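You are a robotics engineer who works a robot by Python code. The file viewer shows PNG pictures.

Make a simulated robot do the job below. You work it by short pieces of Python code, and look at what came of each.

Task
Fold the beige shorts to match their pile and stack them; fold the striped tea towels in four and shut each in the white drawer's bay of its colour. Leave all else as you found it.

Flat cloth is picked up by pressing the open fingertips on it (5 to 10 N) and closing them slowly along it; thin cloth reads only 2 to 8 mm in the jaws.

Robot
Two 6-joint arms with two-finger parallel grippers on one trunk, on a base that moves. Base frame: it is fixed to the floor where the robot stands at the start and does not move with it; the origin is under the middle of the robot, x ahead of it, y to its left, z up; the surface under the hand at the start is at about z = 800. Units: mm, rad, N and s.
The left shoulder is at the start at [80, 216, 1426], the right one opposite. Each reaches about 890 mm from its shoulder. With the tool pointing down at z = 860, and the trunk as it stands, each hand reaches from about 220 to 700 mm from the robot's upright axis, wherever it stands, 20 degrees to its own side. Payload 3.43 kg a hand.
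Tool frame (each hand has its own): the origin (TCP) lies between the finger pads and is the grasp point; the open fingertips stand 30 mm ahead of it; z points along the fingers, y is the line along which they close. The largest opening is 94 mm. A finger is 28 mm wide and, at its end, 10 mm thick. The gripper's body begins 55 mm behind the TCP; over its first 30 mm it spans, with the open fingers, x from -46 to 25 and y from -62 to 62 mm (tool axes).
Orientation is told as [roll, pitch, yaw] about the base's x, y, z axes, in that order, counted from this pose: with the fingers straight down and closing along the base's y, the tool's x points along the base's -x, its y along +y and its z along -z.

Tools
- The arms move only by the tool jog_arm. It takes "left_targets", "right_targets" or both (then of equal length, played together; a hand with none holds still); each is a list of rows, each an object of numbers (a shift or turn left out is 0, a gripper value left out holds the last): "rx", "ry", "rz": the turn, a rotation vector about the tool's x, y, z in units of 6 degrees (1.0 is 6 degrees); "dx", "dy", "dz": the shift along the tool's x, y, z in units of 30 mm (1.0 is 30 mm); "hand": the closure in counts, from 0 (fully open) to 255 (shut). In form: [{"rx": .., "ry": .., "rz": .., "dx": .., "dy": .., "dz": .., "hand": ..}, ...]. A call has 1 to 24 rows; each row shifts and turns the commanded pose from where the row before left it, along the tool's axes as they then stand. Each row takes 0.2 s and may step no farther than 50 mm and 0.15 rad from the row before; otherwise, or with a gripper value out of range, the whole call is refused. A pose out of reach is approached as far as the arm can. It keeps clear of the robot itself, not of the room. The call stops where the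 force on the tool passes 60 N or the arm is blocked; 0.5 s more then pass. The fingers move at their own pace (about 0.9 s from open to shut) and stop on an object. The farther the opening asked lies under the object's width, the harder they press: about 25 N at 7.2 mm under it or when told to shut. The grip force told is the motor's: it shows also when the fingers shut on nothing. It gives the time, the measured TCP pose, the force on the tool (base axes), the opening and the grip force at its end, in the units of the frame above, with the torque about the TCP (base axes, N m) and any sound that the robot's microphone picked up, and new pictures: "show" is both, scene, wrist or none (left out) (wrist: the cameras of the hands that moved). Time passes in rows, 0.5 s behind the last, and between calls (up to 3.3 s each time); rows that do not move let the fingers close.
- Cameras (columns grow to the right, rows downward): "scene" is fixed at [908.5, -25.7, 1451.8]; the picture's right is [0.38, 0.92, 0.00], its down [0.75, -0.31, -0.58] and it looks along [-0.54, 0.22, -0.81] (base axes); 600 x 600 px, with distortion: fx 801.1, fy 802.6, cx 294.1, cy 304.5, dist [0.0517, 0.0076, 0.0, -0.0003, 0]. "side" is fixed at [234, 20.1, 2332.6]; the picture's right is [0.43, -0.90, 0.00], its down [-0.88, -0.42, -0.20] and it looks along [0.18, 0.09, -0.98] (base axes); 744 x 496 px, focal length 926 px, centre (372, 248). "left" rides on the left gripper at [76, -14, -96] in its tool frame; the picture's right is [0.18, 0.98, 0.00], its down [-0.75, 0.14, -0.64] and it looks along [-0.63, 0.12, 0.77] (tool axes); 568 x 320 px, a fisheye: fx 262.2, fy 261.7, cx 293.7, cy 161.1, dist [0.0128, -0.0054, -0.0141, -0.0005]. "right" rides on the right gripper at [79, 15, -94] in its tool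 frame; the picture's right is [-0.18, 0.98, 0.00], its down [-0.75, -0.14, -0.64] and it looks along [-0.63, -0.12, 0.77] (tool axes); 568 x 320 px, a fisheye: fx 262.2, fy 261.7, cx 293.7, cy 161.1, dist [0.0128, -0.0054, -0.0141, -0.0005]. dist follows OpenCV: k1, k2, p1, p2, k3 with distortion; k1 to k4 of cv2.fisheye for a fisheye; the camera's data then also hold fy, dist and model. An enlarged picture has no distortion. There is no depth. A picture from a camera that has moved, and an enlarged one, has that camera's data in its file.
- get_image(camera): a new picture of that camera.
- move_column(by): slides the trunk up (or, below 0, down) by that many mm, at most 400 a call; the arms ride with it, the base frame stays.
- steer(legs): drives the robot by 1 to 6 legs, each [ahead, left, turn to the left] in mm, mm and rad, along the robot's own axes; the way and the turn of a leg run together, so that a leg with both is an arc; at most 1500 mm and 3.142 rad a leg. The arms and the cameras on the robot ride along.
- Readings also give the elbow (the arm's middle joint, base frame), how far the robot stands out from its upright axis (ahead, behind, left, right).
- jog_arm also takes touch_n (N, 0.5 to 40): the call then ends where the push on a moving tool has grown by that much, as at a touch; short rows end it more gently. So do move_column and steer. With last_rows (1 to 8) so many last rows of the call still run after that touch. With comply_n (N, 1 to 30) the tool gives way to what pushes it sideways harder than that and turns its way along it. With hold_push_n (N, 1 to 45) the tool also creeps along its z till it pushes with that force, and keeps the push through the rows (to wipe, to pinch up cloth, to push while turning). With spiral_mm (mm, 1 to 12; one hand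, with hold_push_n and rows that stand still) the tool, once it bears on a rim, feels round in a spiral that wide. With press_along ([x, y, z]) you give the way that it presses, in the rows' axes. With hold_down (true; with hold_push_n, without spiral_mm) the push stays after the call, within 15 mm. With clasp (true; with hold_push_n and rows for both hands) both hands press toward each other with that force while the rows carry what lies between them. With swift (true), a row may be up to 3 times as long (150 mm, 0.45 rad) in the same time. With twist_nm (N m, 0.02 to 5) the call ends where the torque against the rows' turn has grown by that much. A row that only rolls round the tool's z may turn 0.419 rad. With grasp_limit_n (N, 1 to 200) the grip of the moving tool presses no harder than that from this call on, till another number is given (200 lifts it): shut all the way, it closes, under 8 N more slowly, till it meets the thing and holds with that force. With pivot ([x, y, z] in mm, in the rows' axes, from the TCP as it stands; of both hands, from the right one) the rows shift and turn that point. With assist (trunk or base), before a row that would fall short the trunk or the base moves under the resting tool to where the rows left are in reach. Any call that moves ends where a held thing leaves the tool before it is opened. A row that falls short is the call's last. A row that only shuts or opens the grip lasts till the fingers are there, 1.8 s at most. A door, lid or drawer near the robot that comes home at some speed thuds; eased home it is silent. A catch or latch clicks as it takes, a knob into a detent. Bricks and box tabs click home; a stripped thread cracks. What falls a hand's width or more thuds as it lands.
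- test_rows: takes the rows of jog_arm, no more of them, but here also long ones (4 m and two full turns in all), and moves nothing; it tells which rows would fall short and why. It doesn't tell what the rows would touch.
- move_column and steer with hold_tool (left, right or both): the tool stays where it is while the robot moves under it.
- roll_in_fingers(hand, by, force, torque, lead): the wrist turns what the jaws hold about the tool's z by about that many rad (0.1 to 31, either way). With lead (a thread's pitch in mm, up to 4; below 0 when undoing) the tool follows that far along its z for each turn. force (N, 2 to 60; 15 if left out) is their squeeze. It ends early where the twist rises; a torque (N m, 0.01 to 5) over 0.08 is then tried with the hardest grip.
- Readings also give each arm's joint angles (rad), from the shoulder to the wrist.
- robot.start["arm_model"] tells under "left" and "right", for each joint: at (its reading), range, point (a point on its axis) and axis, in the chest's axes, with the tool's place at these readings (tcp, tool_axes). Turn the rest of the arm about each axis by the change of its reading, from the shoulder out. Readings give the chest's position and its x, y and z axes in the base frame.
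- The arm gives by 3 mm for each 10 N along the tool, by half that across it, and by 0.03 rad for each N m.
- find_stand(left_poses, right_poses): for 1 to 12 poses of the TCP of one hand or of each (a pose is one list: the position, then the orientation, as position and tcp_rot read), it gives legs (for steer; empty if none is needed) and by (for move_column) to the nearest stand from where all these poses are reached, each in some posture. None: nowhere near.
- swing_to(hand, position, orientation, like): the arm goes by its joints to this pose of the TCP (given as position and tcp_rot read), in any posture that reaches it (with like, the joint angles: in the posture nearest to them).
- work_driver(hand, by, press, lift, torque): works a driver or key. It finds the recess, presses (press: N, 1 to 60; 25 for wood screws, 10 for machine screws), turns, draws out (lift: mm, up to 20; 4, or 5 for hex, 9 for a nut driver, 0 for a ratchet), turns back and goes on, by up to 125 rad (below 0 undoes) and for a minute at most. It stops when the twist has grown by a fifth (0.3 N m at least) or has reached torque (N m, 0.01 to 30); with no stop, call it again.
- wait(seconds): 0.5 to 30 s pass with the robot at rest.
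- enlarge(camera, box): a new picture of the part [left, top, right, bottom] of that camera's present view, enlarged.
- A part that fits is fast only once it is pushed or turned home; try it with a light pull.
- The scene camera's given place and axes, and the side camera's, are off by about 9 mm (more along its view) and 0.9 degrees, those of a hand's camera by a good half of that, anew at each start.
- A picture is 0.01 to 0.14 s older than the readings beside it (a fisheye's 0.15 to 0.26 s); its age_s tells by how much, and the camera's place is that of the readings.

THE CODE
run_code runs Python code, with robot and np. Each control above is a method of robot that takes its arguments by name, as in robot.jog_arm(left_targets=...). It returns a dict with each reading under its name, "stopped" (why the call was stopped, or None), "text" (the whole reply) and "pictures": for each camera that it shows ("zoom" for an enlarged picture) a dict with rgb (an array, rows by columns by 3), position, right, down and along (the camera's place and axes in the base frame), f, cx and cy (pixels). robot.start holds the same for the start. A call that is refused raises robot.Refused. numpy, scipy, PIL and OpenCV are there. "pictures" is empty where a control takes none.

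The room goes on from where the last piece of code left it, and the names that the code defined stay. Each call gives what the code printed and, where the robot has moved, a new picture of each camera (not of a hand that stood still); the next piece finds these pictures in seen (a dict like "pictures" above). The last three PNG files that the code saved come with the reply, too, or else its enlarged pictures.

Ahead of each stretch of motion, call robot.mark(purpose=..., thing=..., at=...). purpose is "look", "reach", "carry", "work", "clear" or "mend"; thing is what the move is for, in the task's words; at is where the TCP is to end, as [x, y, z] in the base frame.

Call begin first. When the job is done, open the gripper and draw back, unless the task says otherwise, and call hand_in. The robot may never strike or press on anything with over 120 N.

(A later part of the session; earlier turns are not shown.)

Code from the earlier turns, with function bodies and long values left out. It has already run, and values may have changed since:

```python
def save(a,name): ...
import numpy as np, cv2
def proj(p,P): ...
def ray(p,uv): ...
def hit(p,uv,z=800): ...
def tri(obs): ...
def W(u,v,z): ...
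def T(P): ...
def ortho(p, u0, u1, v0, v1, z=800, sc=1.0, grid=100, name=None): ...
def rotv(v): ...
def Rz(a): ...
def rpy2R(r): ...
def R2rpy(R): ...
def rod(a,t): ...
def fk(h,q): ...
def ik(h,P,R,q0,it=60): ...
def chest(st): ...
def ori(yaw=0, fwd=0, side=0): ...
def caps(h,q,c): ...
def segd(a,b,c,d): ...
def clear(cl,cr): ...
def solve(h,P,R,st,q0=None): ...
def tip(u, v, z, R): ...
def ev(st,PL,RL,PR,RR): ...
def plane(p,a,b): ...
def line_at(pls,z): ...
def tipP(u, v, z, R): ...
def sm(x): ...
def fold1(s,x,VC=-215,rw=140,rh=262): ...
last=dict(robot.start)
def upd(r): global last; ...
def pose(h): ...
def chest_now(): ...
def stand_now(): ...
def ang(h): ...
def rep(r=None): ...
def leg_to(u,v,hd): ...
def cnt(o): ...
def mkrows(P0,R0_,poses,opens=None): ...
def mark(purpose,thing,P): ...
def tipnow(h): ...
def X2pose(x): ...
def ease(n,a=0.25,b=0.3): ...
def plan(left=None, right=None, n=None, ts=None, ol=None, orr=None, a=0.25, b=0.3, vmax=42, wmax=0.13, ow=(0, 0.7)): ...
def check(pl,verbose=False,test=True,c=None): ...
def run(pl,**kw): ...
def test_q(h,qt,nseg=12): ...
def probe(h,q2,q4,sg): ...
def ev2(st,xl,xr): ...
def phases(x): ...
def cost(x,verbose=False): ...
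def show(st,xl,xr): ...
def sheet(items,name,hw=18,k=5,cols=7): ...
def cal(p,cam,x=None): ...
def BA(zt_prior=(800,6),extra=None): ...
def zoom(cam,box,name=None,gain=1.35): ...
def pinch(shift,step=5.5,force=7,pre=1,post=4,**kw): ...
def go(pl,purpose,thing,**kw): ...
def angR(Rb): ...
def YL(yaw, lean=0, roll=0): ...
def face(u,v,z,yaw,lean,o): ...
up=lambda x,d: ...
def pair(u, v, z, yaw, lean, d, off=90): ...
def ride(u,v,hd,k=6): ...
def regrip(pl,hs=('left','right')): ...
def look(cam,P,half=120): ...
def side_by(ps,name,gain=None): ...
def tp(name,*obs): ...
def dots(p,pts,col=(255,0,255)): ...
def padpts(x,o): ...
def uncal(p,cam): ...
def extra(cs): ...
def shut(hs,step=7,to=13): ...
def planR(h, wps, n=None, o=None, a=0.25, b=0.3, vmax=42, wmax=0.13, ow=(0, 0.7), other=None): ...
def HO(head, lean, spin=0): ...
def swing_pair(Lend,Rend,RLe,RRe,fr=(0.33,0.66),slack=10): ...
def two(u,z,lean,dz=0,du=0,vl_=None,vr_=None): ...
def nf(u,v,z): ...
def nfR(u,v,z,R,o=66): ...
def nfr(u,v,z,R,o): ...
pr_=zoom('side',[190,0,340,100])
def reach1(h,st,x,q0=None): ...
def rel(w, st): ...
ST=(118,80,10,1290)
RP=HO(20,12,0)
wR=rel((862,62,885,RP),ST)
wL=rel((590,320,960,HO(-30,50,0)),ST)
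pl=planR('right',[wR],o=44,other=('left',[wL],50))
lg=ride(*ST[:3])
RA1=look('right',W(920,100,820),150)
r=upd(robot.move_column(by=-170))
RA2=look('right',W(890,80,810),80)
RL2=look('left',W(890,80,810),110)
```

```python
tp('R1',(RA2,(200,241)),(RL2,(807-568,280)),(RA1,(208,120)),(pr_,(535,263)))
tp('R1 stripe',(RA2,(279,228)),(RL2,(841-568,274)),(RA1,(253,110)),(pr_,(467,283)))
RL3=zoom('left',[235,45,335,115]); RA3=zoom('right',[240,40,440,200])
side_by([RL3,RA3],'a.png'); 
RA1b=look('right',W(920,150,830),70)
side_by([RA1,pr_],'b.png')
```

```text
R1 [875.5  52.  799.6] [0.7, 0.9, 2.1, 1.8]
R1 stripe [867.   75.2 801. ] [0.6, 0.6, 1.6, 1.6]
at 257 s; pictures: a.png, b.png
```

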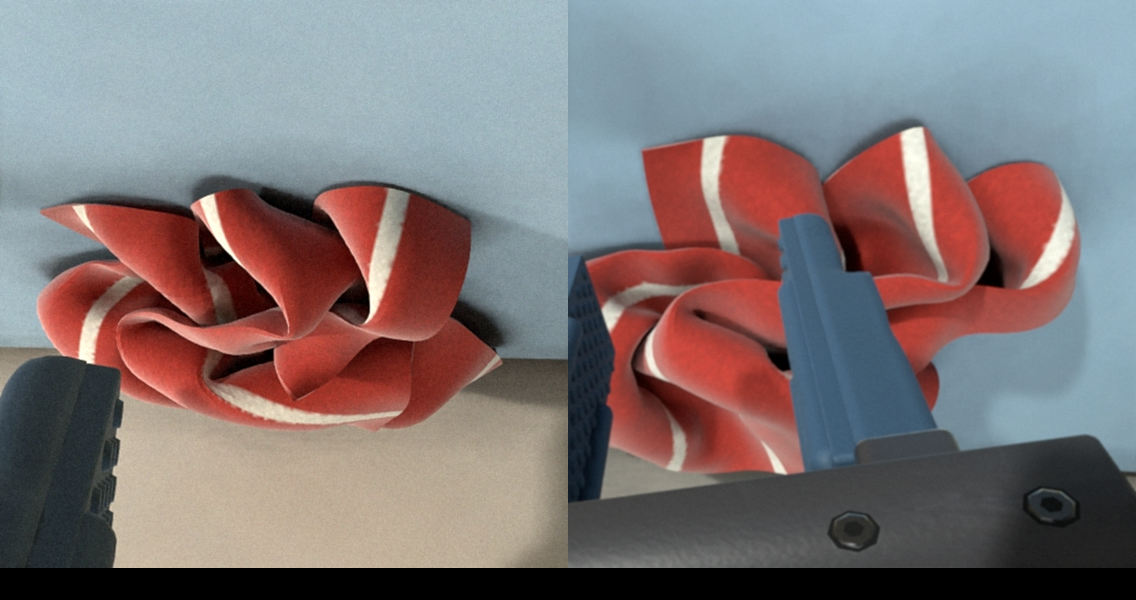

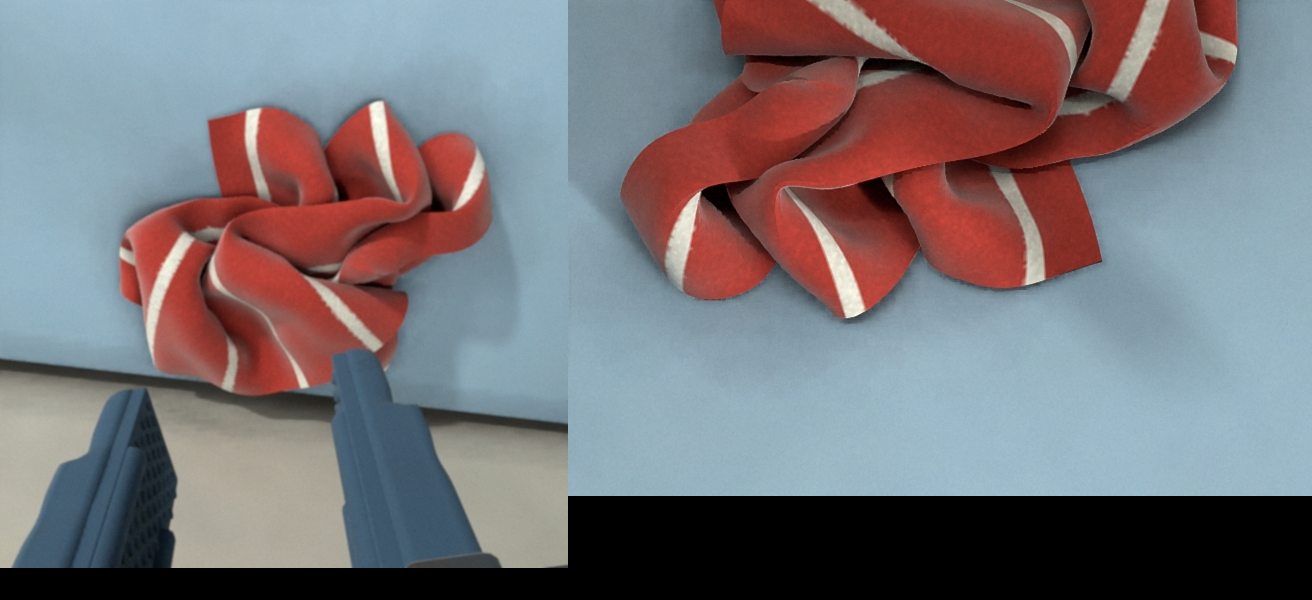

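```python
e1=np.array([-0.344,0.939]); e2=np.array([0.939,0.344]); C=np.array([875.5,52.])
c=C+25.5*e1+14*e2; print(c)
RP=HO(20,8,0)
pl=planR('right',[(c[0]-8,c[1]-4,845,RP),(c[0],c[1],808.5,RP)],o=39,n=8)
go(pl,'reach','red tea towel')
RA2=look('right',W(880,80,805),60); RL2=look('left',W(880,80,810),80)
side_by([RA2,RL2],'a.png')
```

```text
[879.9  80.8]
rows 8 step 13 turn 0.02 clear 264
  right {'err': 25.72, 'marg': 0.28, 'elbow': 0.32, 'wrist': 1.25, 'wallv': 454.62, 'wallu': 82.49, 'lowarm': 888.52, 'dq': 0.23} [-0.12, 0.93, 0.0, 0.62, 0.01, -1.41, -0.05]
NOT RUN: right hand would fall short: row 7 (row 7: the arm is stretched; short by 8.0 mm and 0.0 rad; the last pose is in reach with the trunk moved by -50.0 mm; with assist the robot looks for a place from which the rows are in reach)
at 257 s; pictures: scene, side, a.png
```

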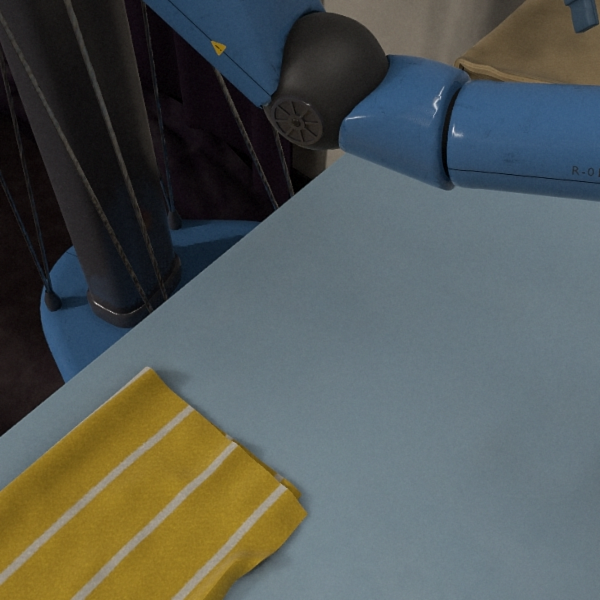

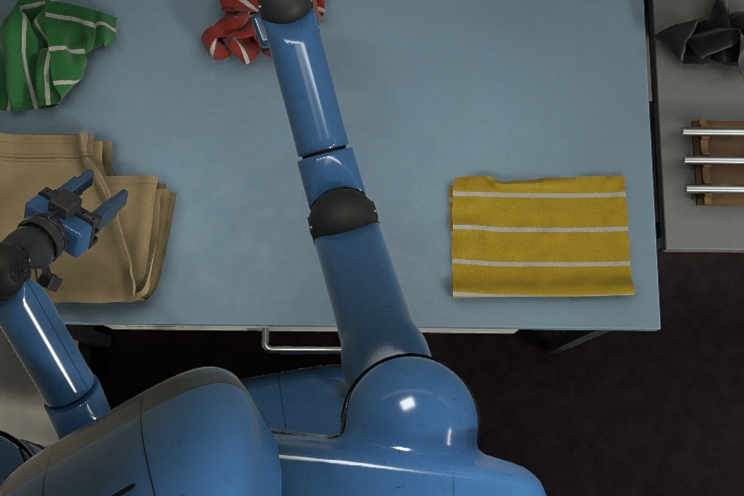

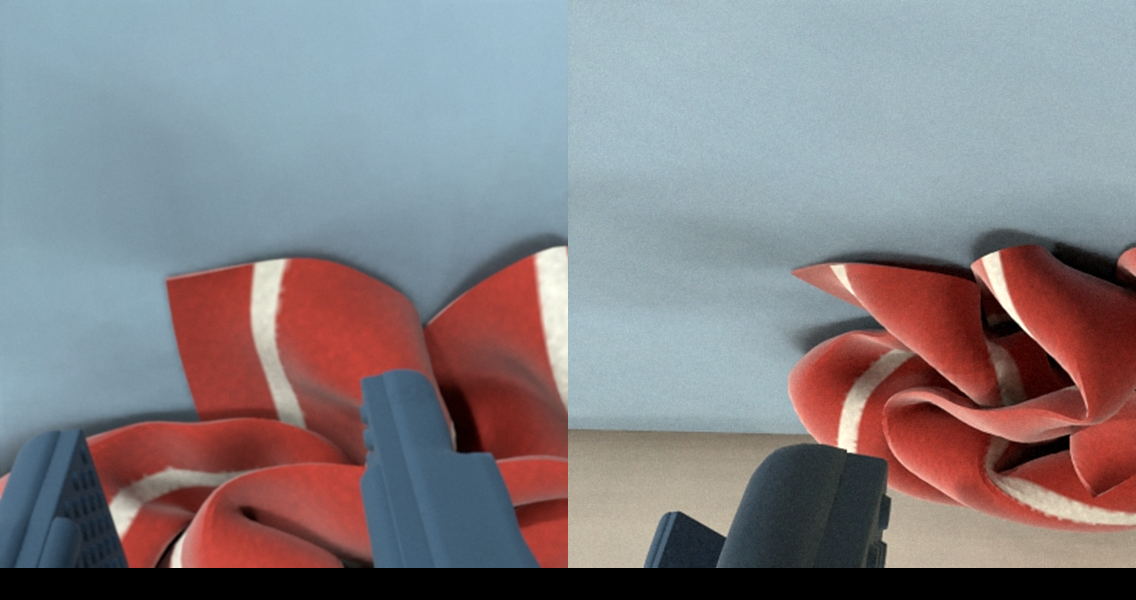

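```python
RP=HO(20,9,0)
mark('reach','red tea towel',W(c[0],c[1],808.5)-30*RP[:,2])
r=upd(robot.move_column(by=-40))
pl=planR('right',[(c[0]-4,c[1]-3,828,RP),(c[0],c[1],809,RP)],o=39,n=6)
go(pl,'reach','red tea towel')
RA2=look('right',W(880,80,805),60); RL2=look('left',W(880,80,810),80)
side_by([RA2,RL2],'a.png')
```

```text
rows 6 step 11 turn 0.02 clear 266
  right {'err': 0.02, 'marg': 0.4, 'elbow': 0.57, 'wrist': 1.4, 'wallv': 454.43, 'wallu': 81.61, 'lowarm': 876.92, 'dq': 0.12} [-0.12, 0.99, 0.0, 0.57, 0.01, -1.4, -0.05]
stopped: None
t 259.8 stand u 116 v 80 hd 10.3 H 1250
left tip [587.6 321.6 919.9] ang [-41.4  41.7 -30.6] F [-0.5  0.6  0.2] open 50.6 grip 0.1 q [0.185, -0.014, 0.0, 2.311, 0.635, -1.634, -0.613]
right tip [880.   80.9 808.6] ang [20.2  8.6  3. ] F [-0.5 -1.2 -0.5] open 39.8 grip 0.0 q [-0.117, 0.984, 0.0, 0.576, 0.007, -1.403, -0.052]
at 260 s; pictures: scene, right, left, side, a.png
```

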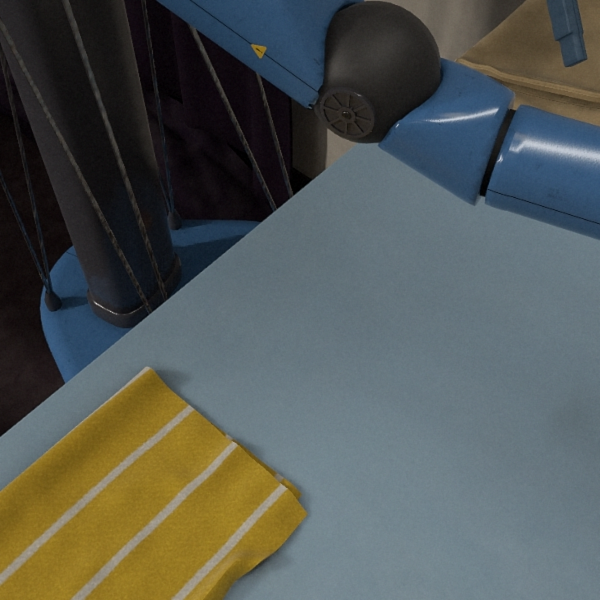

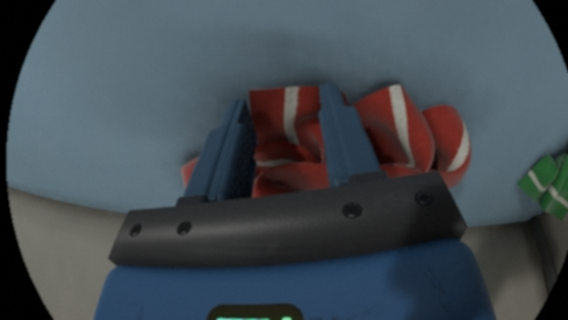

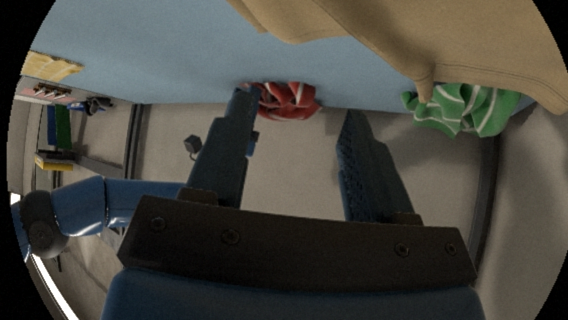

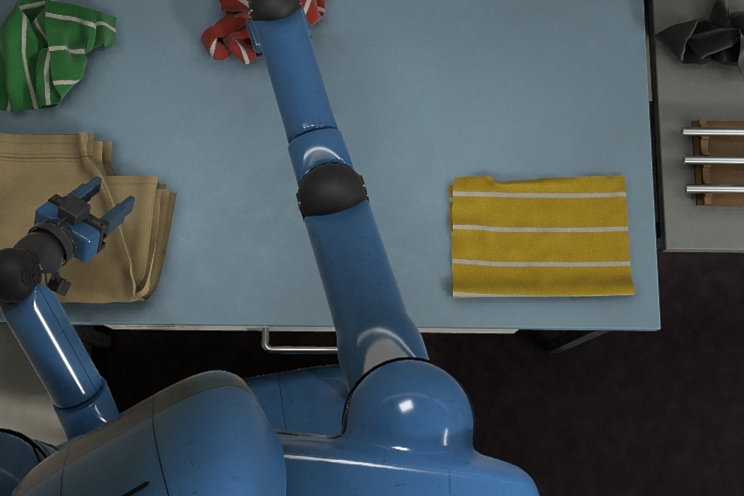

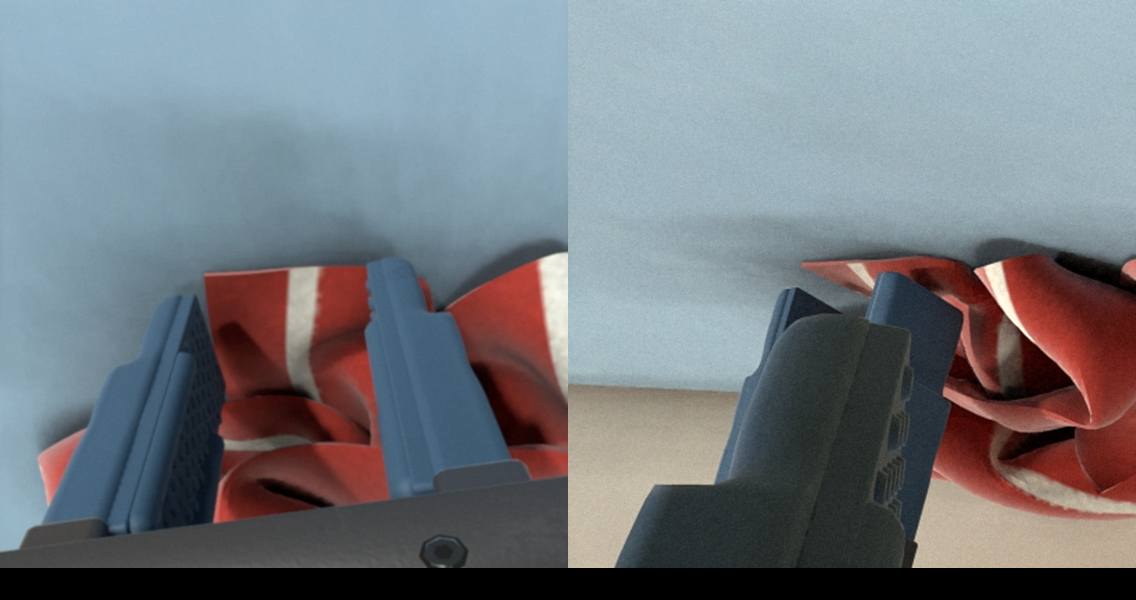

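```python
X=tp('R1',(RA2,(205,272)),(RL2,(801-568,265)))
print(T(hit(RA2,(205,272),801.5)), T(hit(RA2,(219,370),801.5)), T(hit(RA2,(303,267),802)))
P,R=pose('right'); o=last['right_opening']
for a in (14,-14):
    for b in (-1,1):
        Q=P+R@np.array([a,b*o/2,30]); q=T(Q); print(a,b,q.round(1),proj(RA2,Q).round(0),proj(RL2,Q).round(0)+[568,0],'s1 %.1f s2 %.1f'%((q[:2]-X[:2])@e1,(q[:2]-X[:2])@e2))
```

```text
R1 [872.1  57.3 800. ] [0.9, 0.9]
[871.9  57.9 801.5] [903.   62.9 801.5] [866.8  80.9 802. ]
14 -1 [873.8  57.5 806.4] [201. 290.] [804. 289.] s1 -0.4 s2 1.6
14 1 [860.2  94.9 806.3] [368. 260.] [882. 275.] s1 39.4 s2 1.7
-14 -1 [899.8  66.9 810.8] [232. 386.] [873. 330.] s1 -0.5 s2 29.3
-14 1 [886.2 104.3 810.8] [381. 362.] [952. 318.] s1 39.3 s2 29.4
at 260 s; pictures: none, as the robot has not moved
```

```python
P,R=pose('right'); D1=W(*(e1*3.5),0); D2=W(*(-e1*14.5),0)
ops=[33,33,None,None,27.5,22.5,17.5,13,0,None,None,None]
fr=[0,0,0,0,0.2,0.38,0.56,0.72,1,1,1,1]
mark('reach','red tea towel',P+D1+D2-[0,0,5])
r=upd(robot.jog_arm(right_targets=mkrows(P,R,[(P+D1-[0,0,0.5],R)],[33])))
P,R=pose('right')
r=pinch({'right':-e1*14},force=7,step=5,pre=2,grasp_limit_n=30)
rep(r)
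RA2=look('right',W(880,80,805),60); RL2=look('left',W(880,80,810),80)
side_by([RA2,RL2],'a.png')
```

```text
stopped: None
t 263.0 stand u 115 v 80 hd 10.3 H 1250
left tip [586.8 321.9 920.2] ang [-41.4  41.8 -30.6] F [-0.1  0.4  0.1] open 50.6 grip 0.1 q [0.185, -0.014, 0.0, 2.311, 0.635, -1.634, -0.613]
right tip [885.3  73.5 803.5] ang [20.3  8.5  3.3] F [-2.8 -0.1  6.6] open 3.1 grip 6.3 q [-0.101, 1.025, 0.0, 0.478, 0.014, -1.344, -0.07]
at 263 s; pictures: scene, right, side, a.png
```

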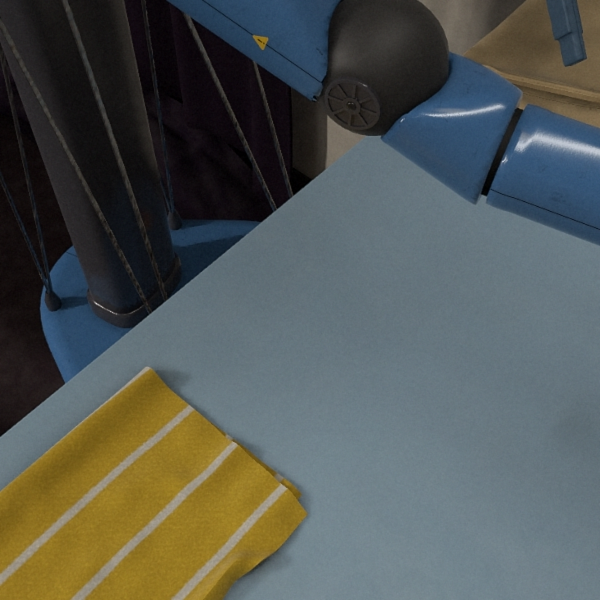

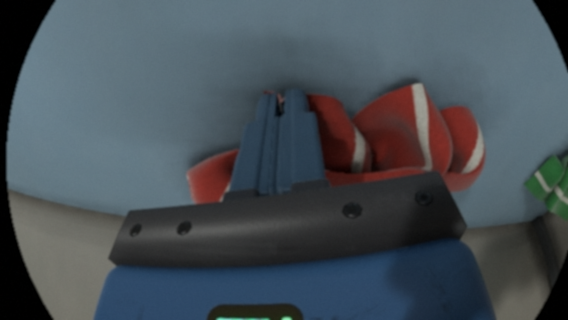

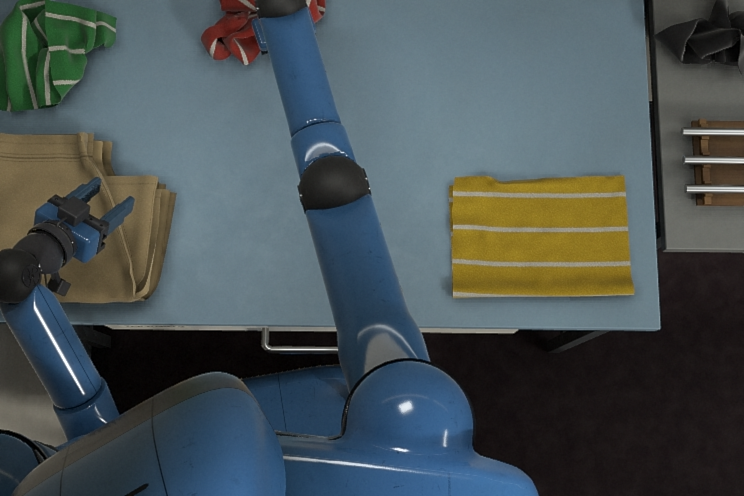

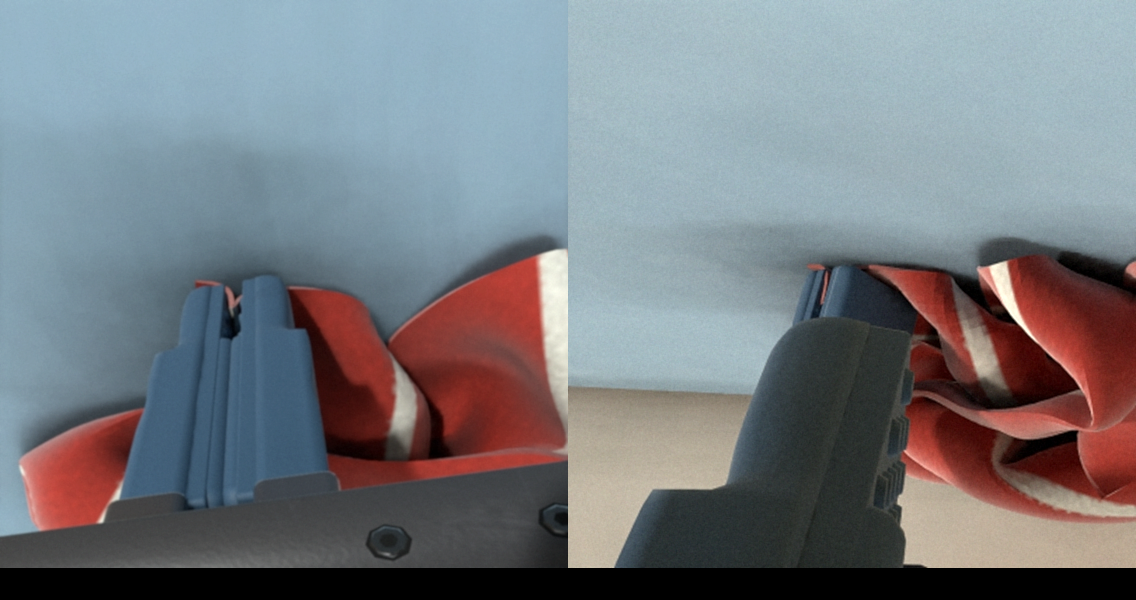

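```python
r=upd(robot.jog_arm(right_targets=[{'hand':255}],grasp_limit_n=30)); rep(r)
```

```text
stopped: None
t 263.3 stand u 115 v 80 hd 10.3 H 1250
left tip [586.8 321.9 920.2] ang [-41.4  41.8 -30.6] F [-0.2  0.3  0.2] open 50.6 grip 0.2 q [0.185, -0.014, 0.0, 2.311, 0.635, -1.634, -0.613]
right tip [885.3  73.5 803.5] ang [20.3  8.5  3.3] F [-3.  -0.   6.5] open 3.1 grip 6.9 q [-0.101, 1.025, 0.0, 0.478, 0.014, -1.344, -0.07]
at 263 s; pictures: scene, side
```

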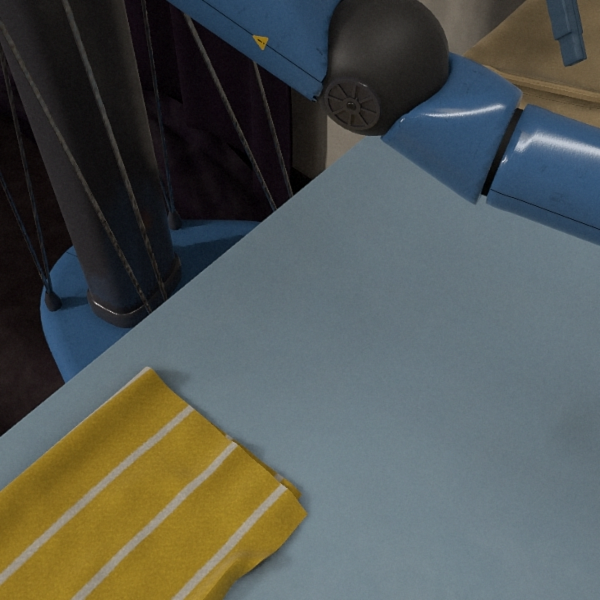

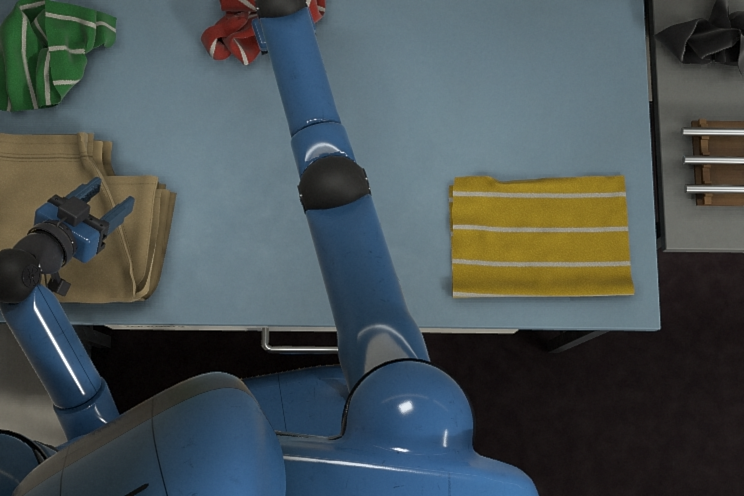

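```python
print(r['text'])
r=upd(robot.wait(seconds=0.6)); print(last['right_opening'],last['right_grip_force'],last['time_s'])
```

```text
time_s: 263.3
left_position: [374.3, 540.6, 939.5]
left_tcp_rot: [-0.005, -0.874, -0.078]
left_contact_force: [-0.3, 0.2, 0.2]
left_mean force: [-0.46, 0.31, 0.22]
left_moment: [-0.15, -0.1, 0.05]
left_opening: 50.6
left_grip_force: 0.2
left_joint angles: [0.185, -0.014, 0.0, 2.311, 0.635, -1.634, -0.613]
left_elbow: [36.0, 366.0, 888.0]
right_position: [769.1, 435.3, 833.1]
right_tcp_rot: [0.002, -0.159, 0.784]
right_contact_force: [-2.7, -1.3, 6.5]
right_mean force: [-2.64, -1.28, 6.57]
right_moment: [0.28, 0.04, 0.04]
right_opening: 3.1
right_grip_force: 6.9
right_joint angles: [-0.101, 1.025, 0.0, 0.478, 0.014, -1.344, -0.07]
right_elbow: [510.0, 206.0, 1094.0]
right joints allow a turn about the tool's z of: [2.967, -2.793]
trunk travel left (down, up): [-582.0, 258.0]
robot x, y, heading: [72.3, 120.9, 0.614]
stands out: [790.0, 400.0, 360.0, 370.0]
chest position: [70.8, 121.1, 1250.4]
chest axes: [[0.818, 0.5752, 0.0007], [-0.5752, 0.818, -0.0005], [-0.0009, -0.0001, 1.0]]
3.1 6.5 263.9
at 264 s; pictures: scene, side
```

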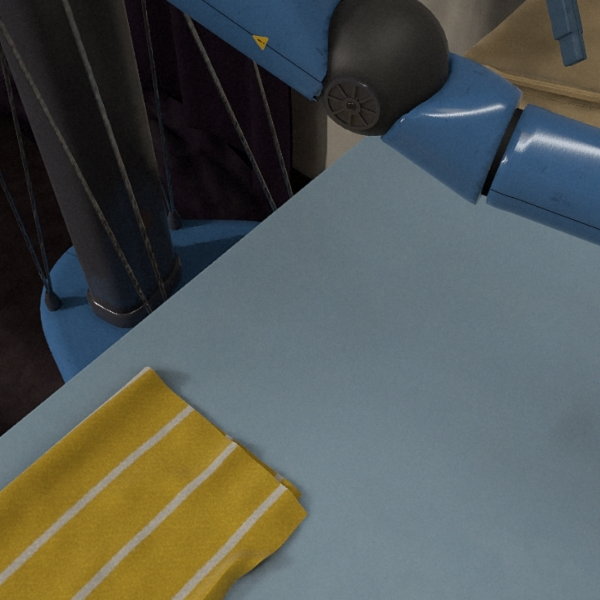

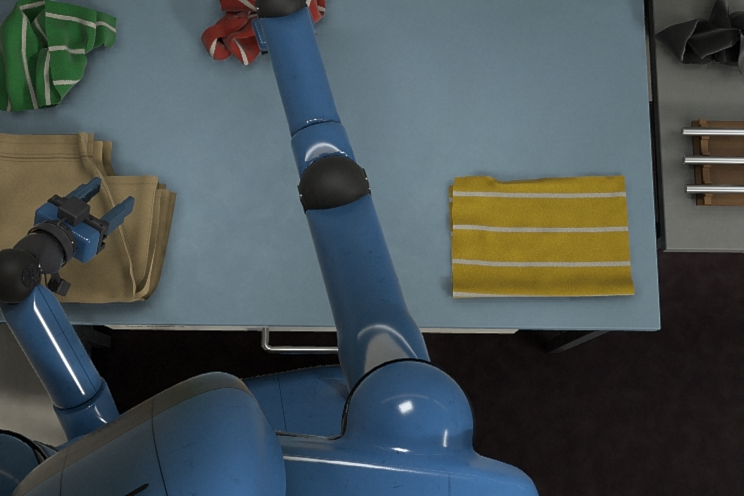

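```python
r=upd(robot.jog_arm(right_targets=[{'hand':255}],grasp_limit_n=200)); print(last['right_opening'],last['right_grip_force'],last['time_s'])
```

```text
3.1 6.6 264.2
at 264 s; pictures: scene, side
```

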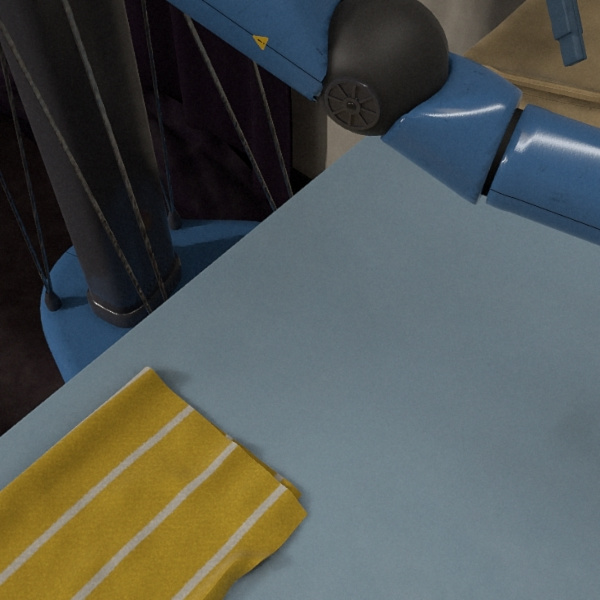

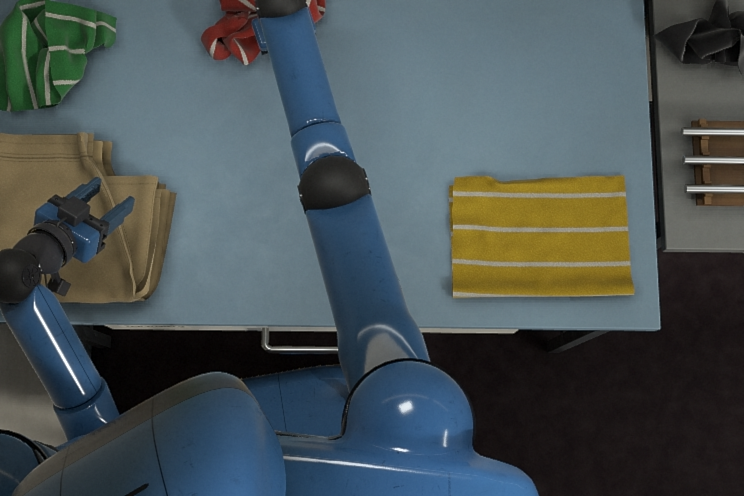

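```python
r=upd(robot.jog_arm(right_targets=[{'hand':255}],grasp_limit_n=28)); print(last['right_opening'],last['right_grip_force'],last['time_s'])
```

```text
3.1 6.4 264.5
at 265 s; pictures: scene, side
```

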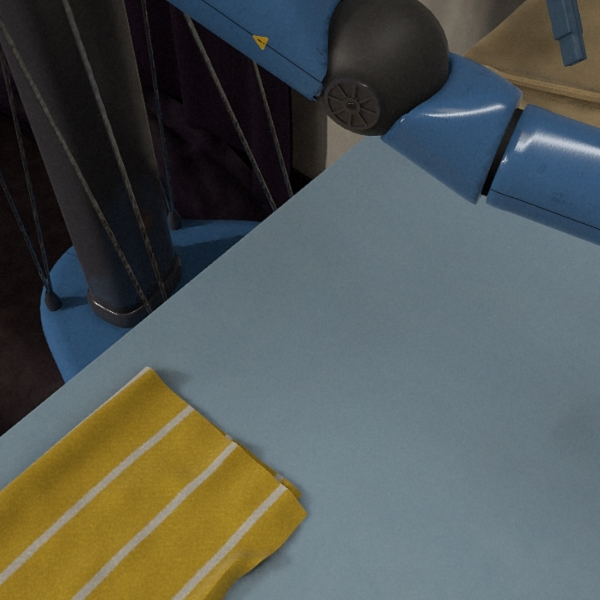

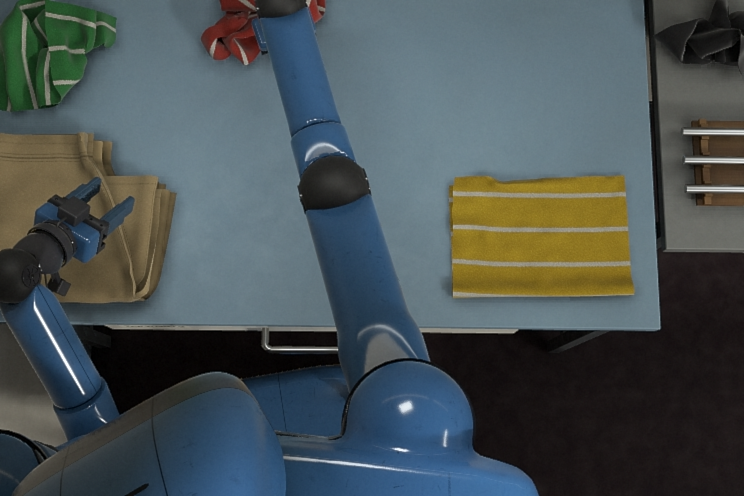

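```python
r=upd(robot.jog_arm(right_targets=[{'hand':cnt(7)},{'hand':255}],grasp_limit_n=200)); print(last['right_opening'],last['right_grip_force'],last['time_s'])
RA2=look('right',W(880,80,805),40); RL2=look('left',W(880,80,810),60)
side_by([RA2,RL2],'a.png')
```

```text
2.6 19.0 267.2
at 267 s; pictures: scene, side, a.png
```

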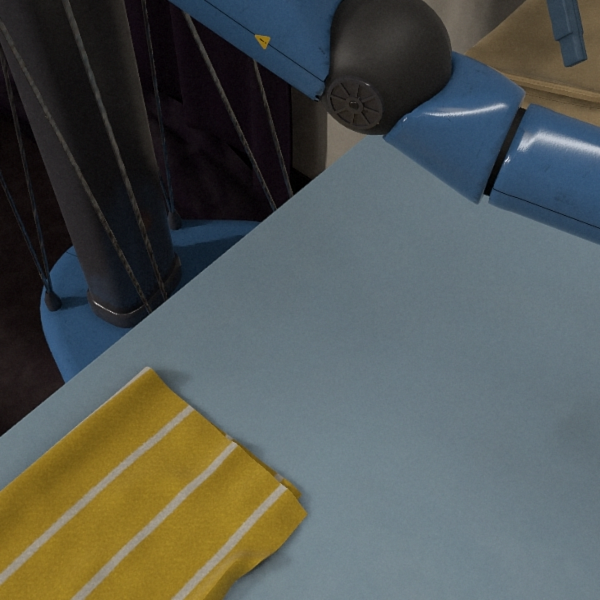

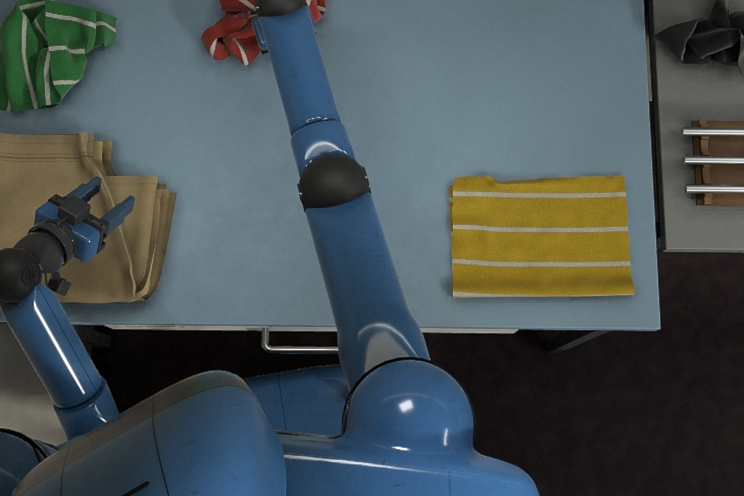

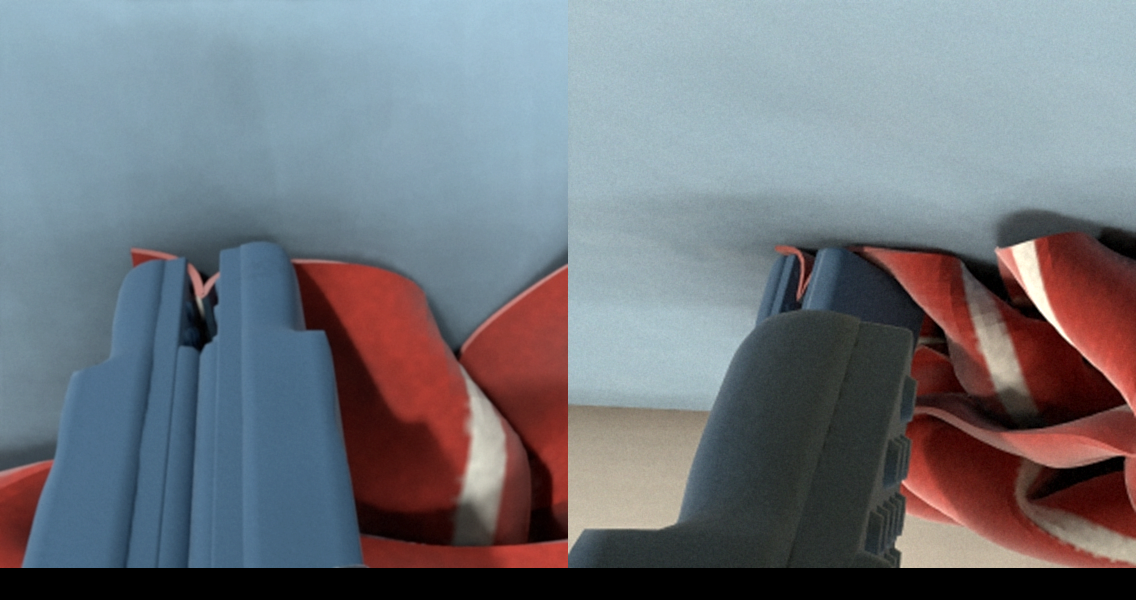

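```python
pl=planR('right',[(880,71,825,RP),(845,66,880,HO(20,18,8)),(790,64,960,HO(18,32,25))],a=0.3,b=0.2,vmax=22)
go(pl,'carry','red tea towel')
t=tipnow('right'); RA2=look('right',W(*t[:3]),60); RL2=look('left',W(t[0]+30,t[1],t[2]-50),170)
side_by([RA2,RL2],'a.png')
```

```text
rows 12 step 21 turn 0.08 clear 242
  right {'err': 0.05, 'marg': 0.19, 'elbow': 0.51, 'wrist': 1.37, 'wallv': 462.67, 'wallu': 76.11, 'lowarm': 875.96, 'dq': 0.21} [-0.14, 0.53, 0.0, 1.85, -0.0, -1.82, -0.43]
stopped: None
t 270.1 stand u 116 v 80 hd 10.3 H 1250
left tip [587.7 321.6 919.8] ang [-41.4  41.7 -30.6] F [-0.1  0.6 -0.1] open 50.6 grip 0.0 q [0.185, -0.014, 0.0, 2.311, 0.635, -1.634, -0.613]
right tip [788.8  63.6 954.6] ang [46.  30.5 11. ] F [-2.   0.7 -0.8] open 2.4 grip 19.5 q [-0.138, 0.513, 0.0, 1.852, -0.002, -1.805, -0.435]
at 270 s; pictures: scene, right, side, a.png
```

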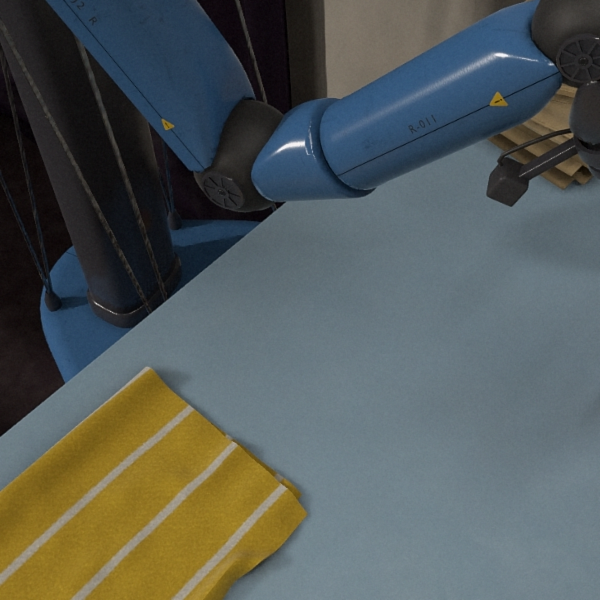

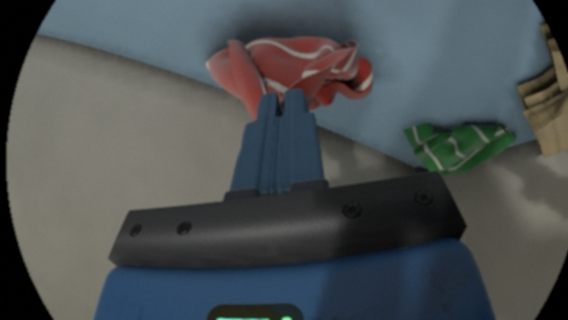

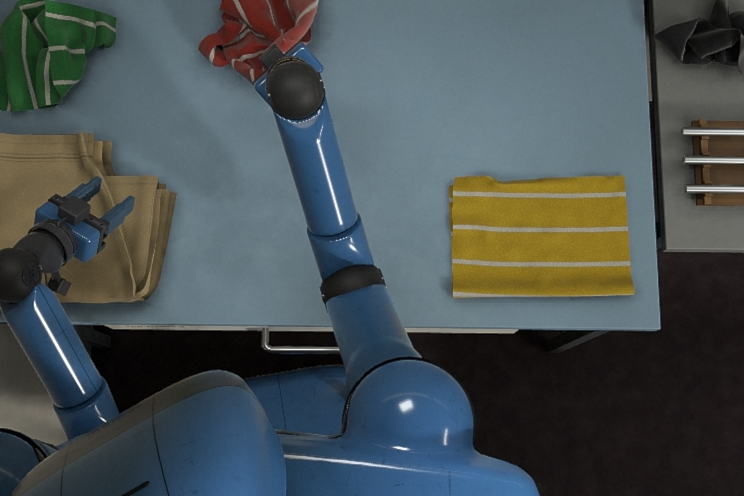

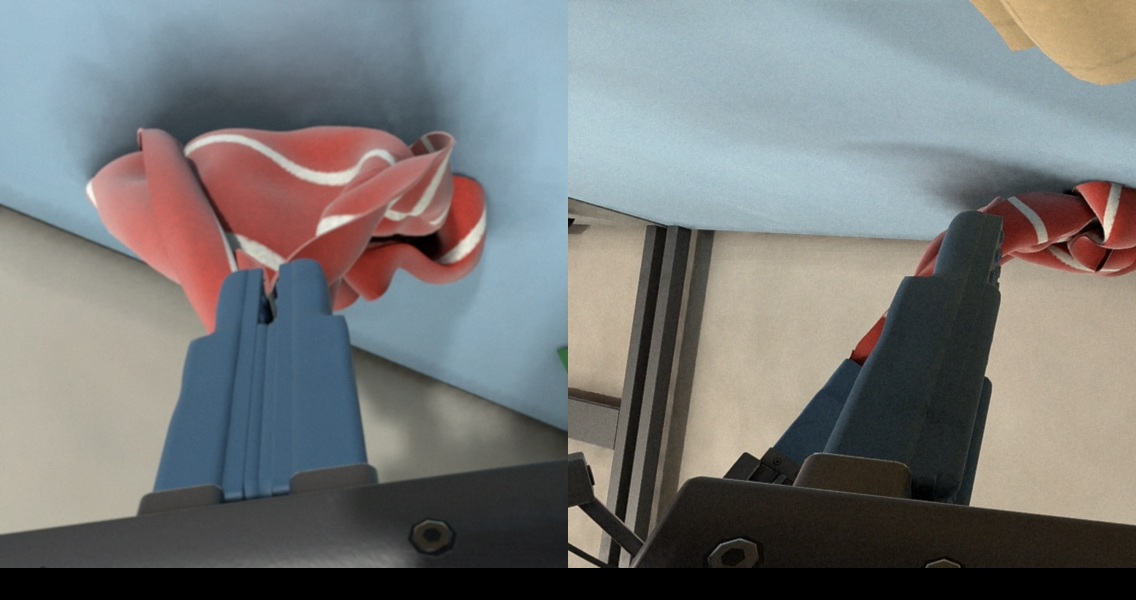

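```python
RH=HO(12,64,90)
mark('carry','red tea towel',W(725,70,1275)-30*RH[:,2])
r=upd(robot.move_column(by=210)); rep(r)
pl=planR('right',[(725,70,1275,RH)],a=0.35,b=0.45,n=16)
go(pl,'carry','red tea towel')
r=upd(robot.wait(seconds=0.8))
RA2=look('right',W(725,70,1150),200); RL2=look('left',W(725,70,1060),300); RS=look('side',W(725,70,1100),160)
side_by([RA2,RL2],'a.png'); side_by([RS],'b.png')
```

```text
stopped: None
t 273.4 stand u 117 v 80 hd 10.3 H 1460
left tip [ 587.8  321.8 1129. ] ang [-41.3  41.8 -30.5] F [ 0.3  0.3 -2.1] open 50.6 grip 0.0 q [0.185, -0.014, 0.0, 2.311, 0.635, -1.634, -0.613]
right tip [ 788.8   63.3 1163.7] ang [45.9 30.3 11. ] F [-2.8 -0.8  0.4] open 2.4 grip 18.9 q [-0.138, 0.513, 0.0, 1.852, -0.002, -1.803, -0.433]
rows 16 step 11 turn 0.10 clear 222
  right {'err': 0.01, 'marg': 0.2, 'elbow': 1.86, 'wrist': 1.52, 'wallv': 486.02, 'wallu': 196.63, 'lowarm': 1068.17, 'dq': 0.09} [-0.29, 0.26, 0.0, 2.36, -0.23, -1.52, -1.44]
stopped: None
t 277.1 stand u 116 v 80 hd 10.3 H 1460
left tip [ 587.6  321.8 1129.7] ang [-41.4  41.7 -30.6] F [ 0.3  0.2 -2. ] open 50.6 grip 0.1 q [0.185, -0.014, 0.0, 2.313, 0.635, -1.635, -0.613]
right tip [ 724.6   70.4 1275.7] ang [115.8  61.3  23. ] F [-4.2 -0.8  0.1] open 2.6 grip 18.9 q [-0.29, 0.269, 0.0, 2.361, -0.234, -1.531, -1.445]
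at 279 s; pictures: scene, right, left, side, a.png, b.png
```

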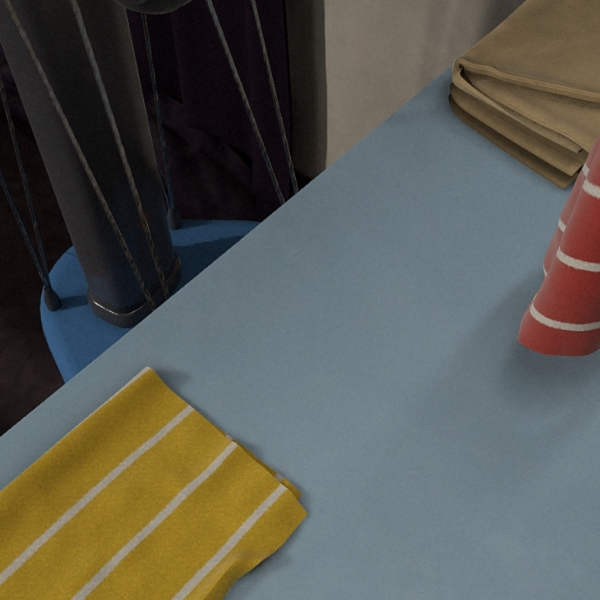

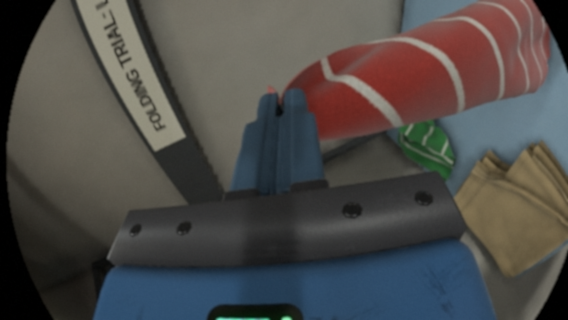

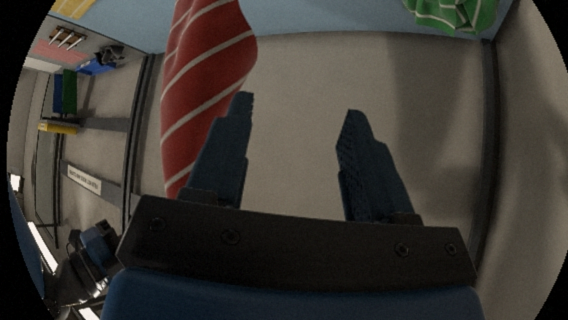

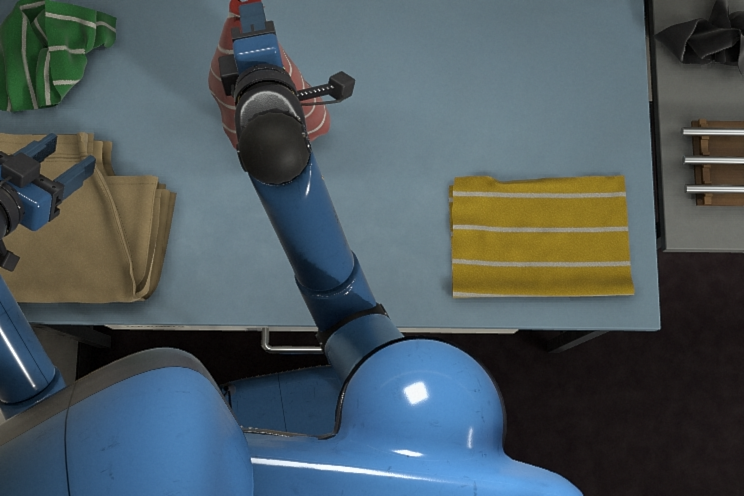

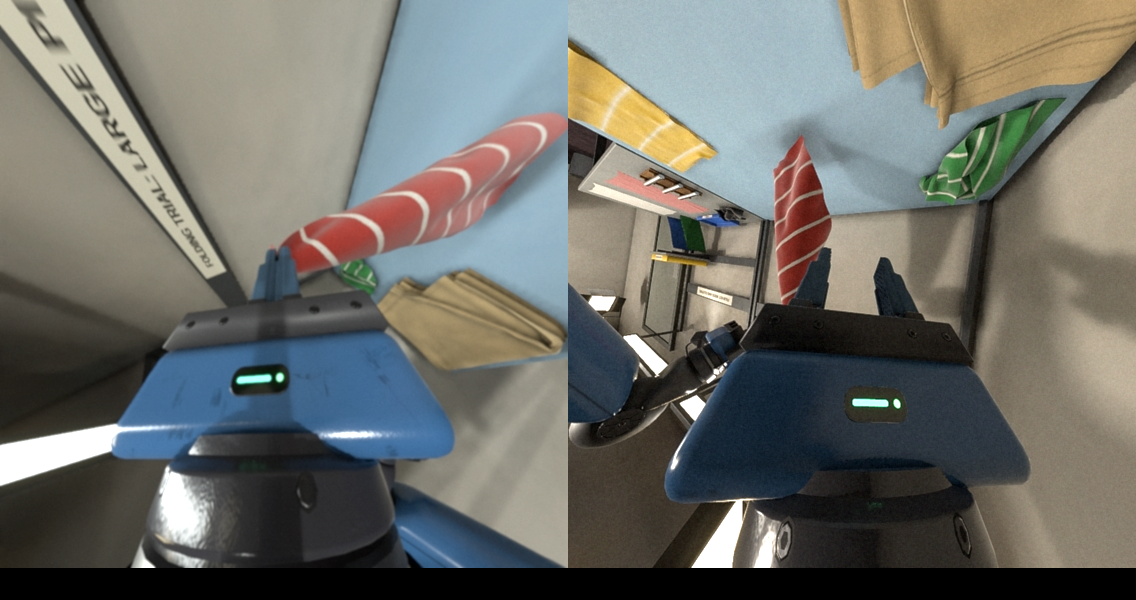

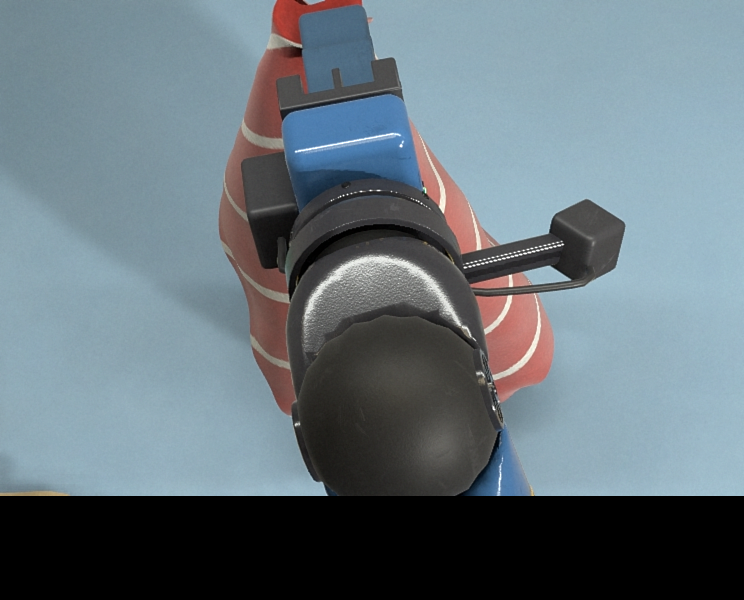

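```python
RL2=zoom('left',[110,0,330,220]); RA2=zoom('right',[330,0,568,150]); RC2=zoom('scene',[470,100,600,380])
q=dict(RL2); q['rgb']=RL2['rgb'][::-1,::-1]
side_by([q,RA2],'a.png'); side_by([RC2],'b.png')
```

```text
at 282 s; pictures: a.png, b.png
```

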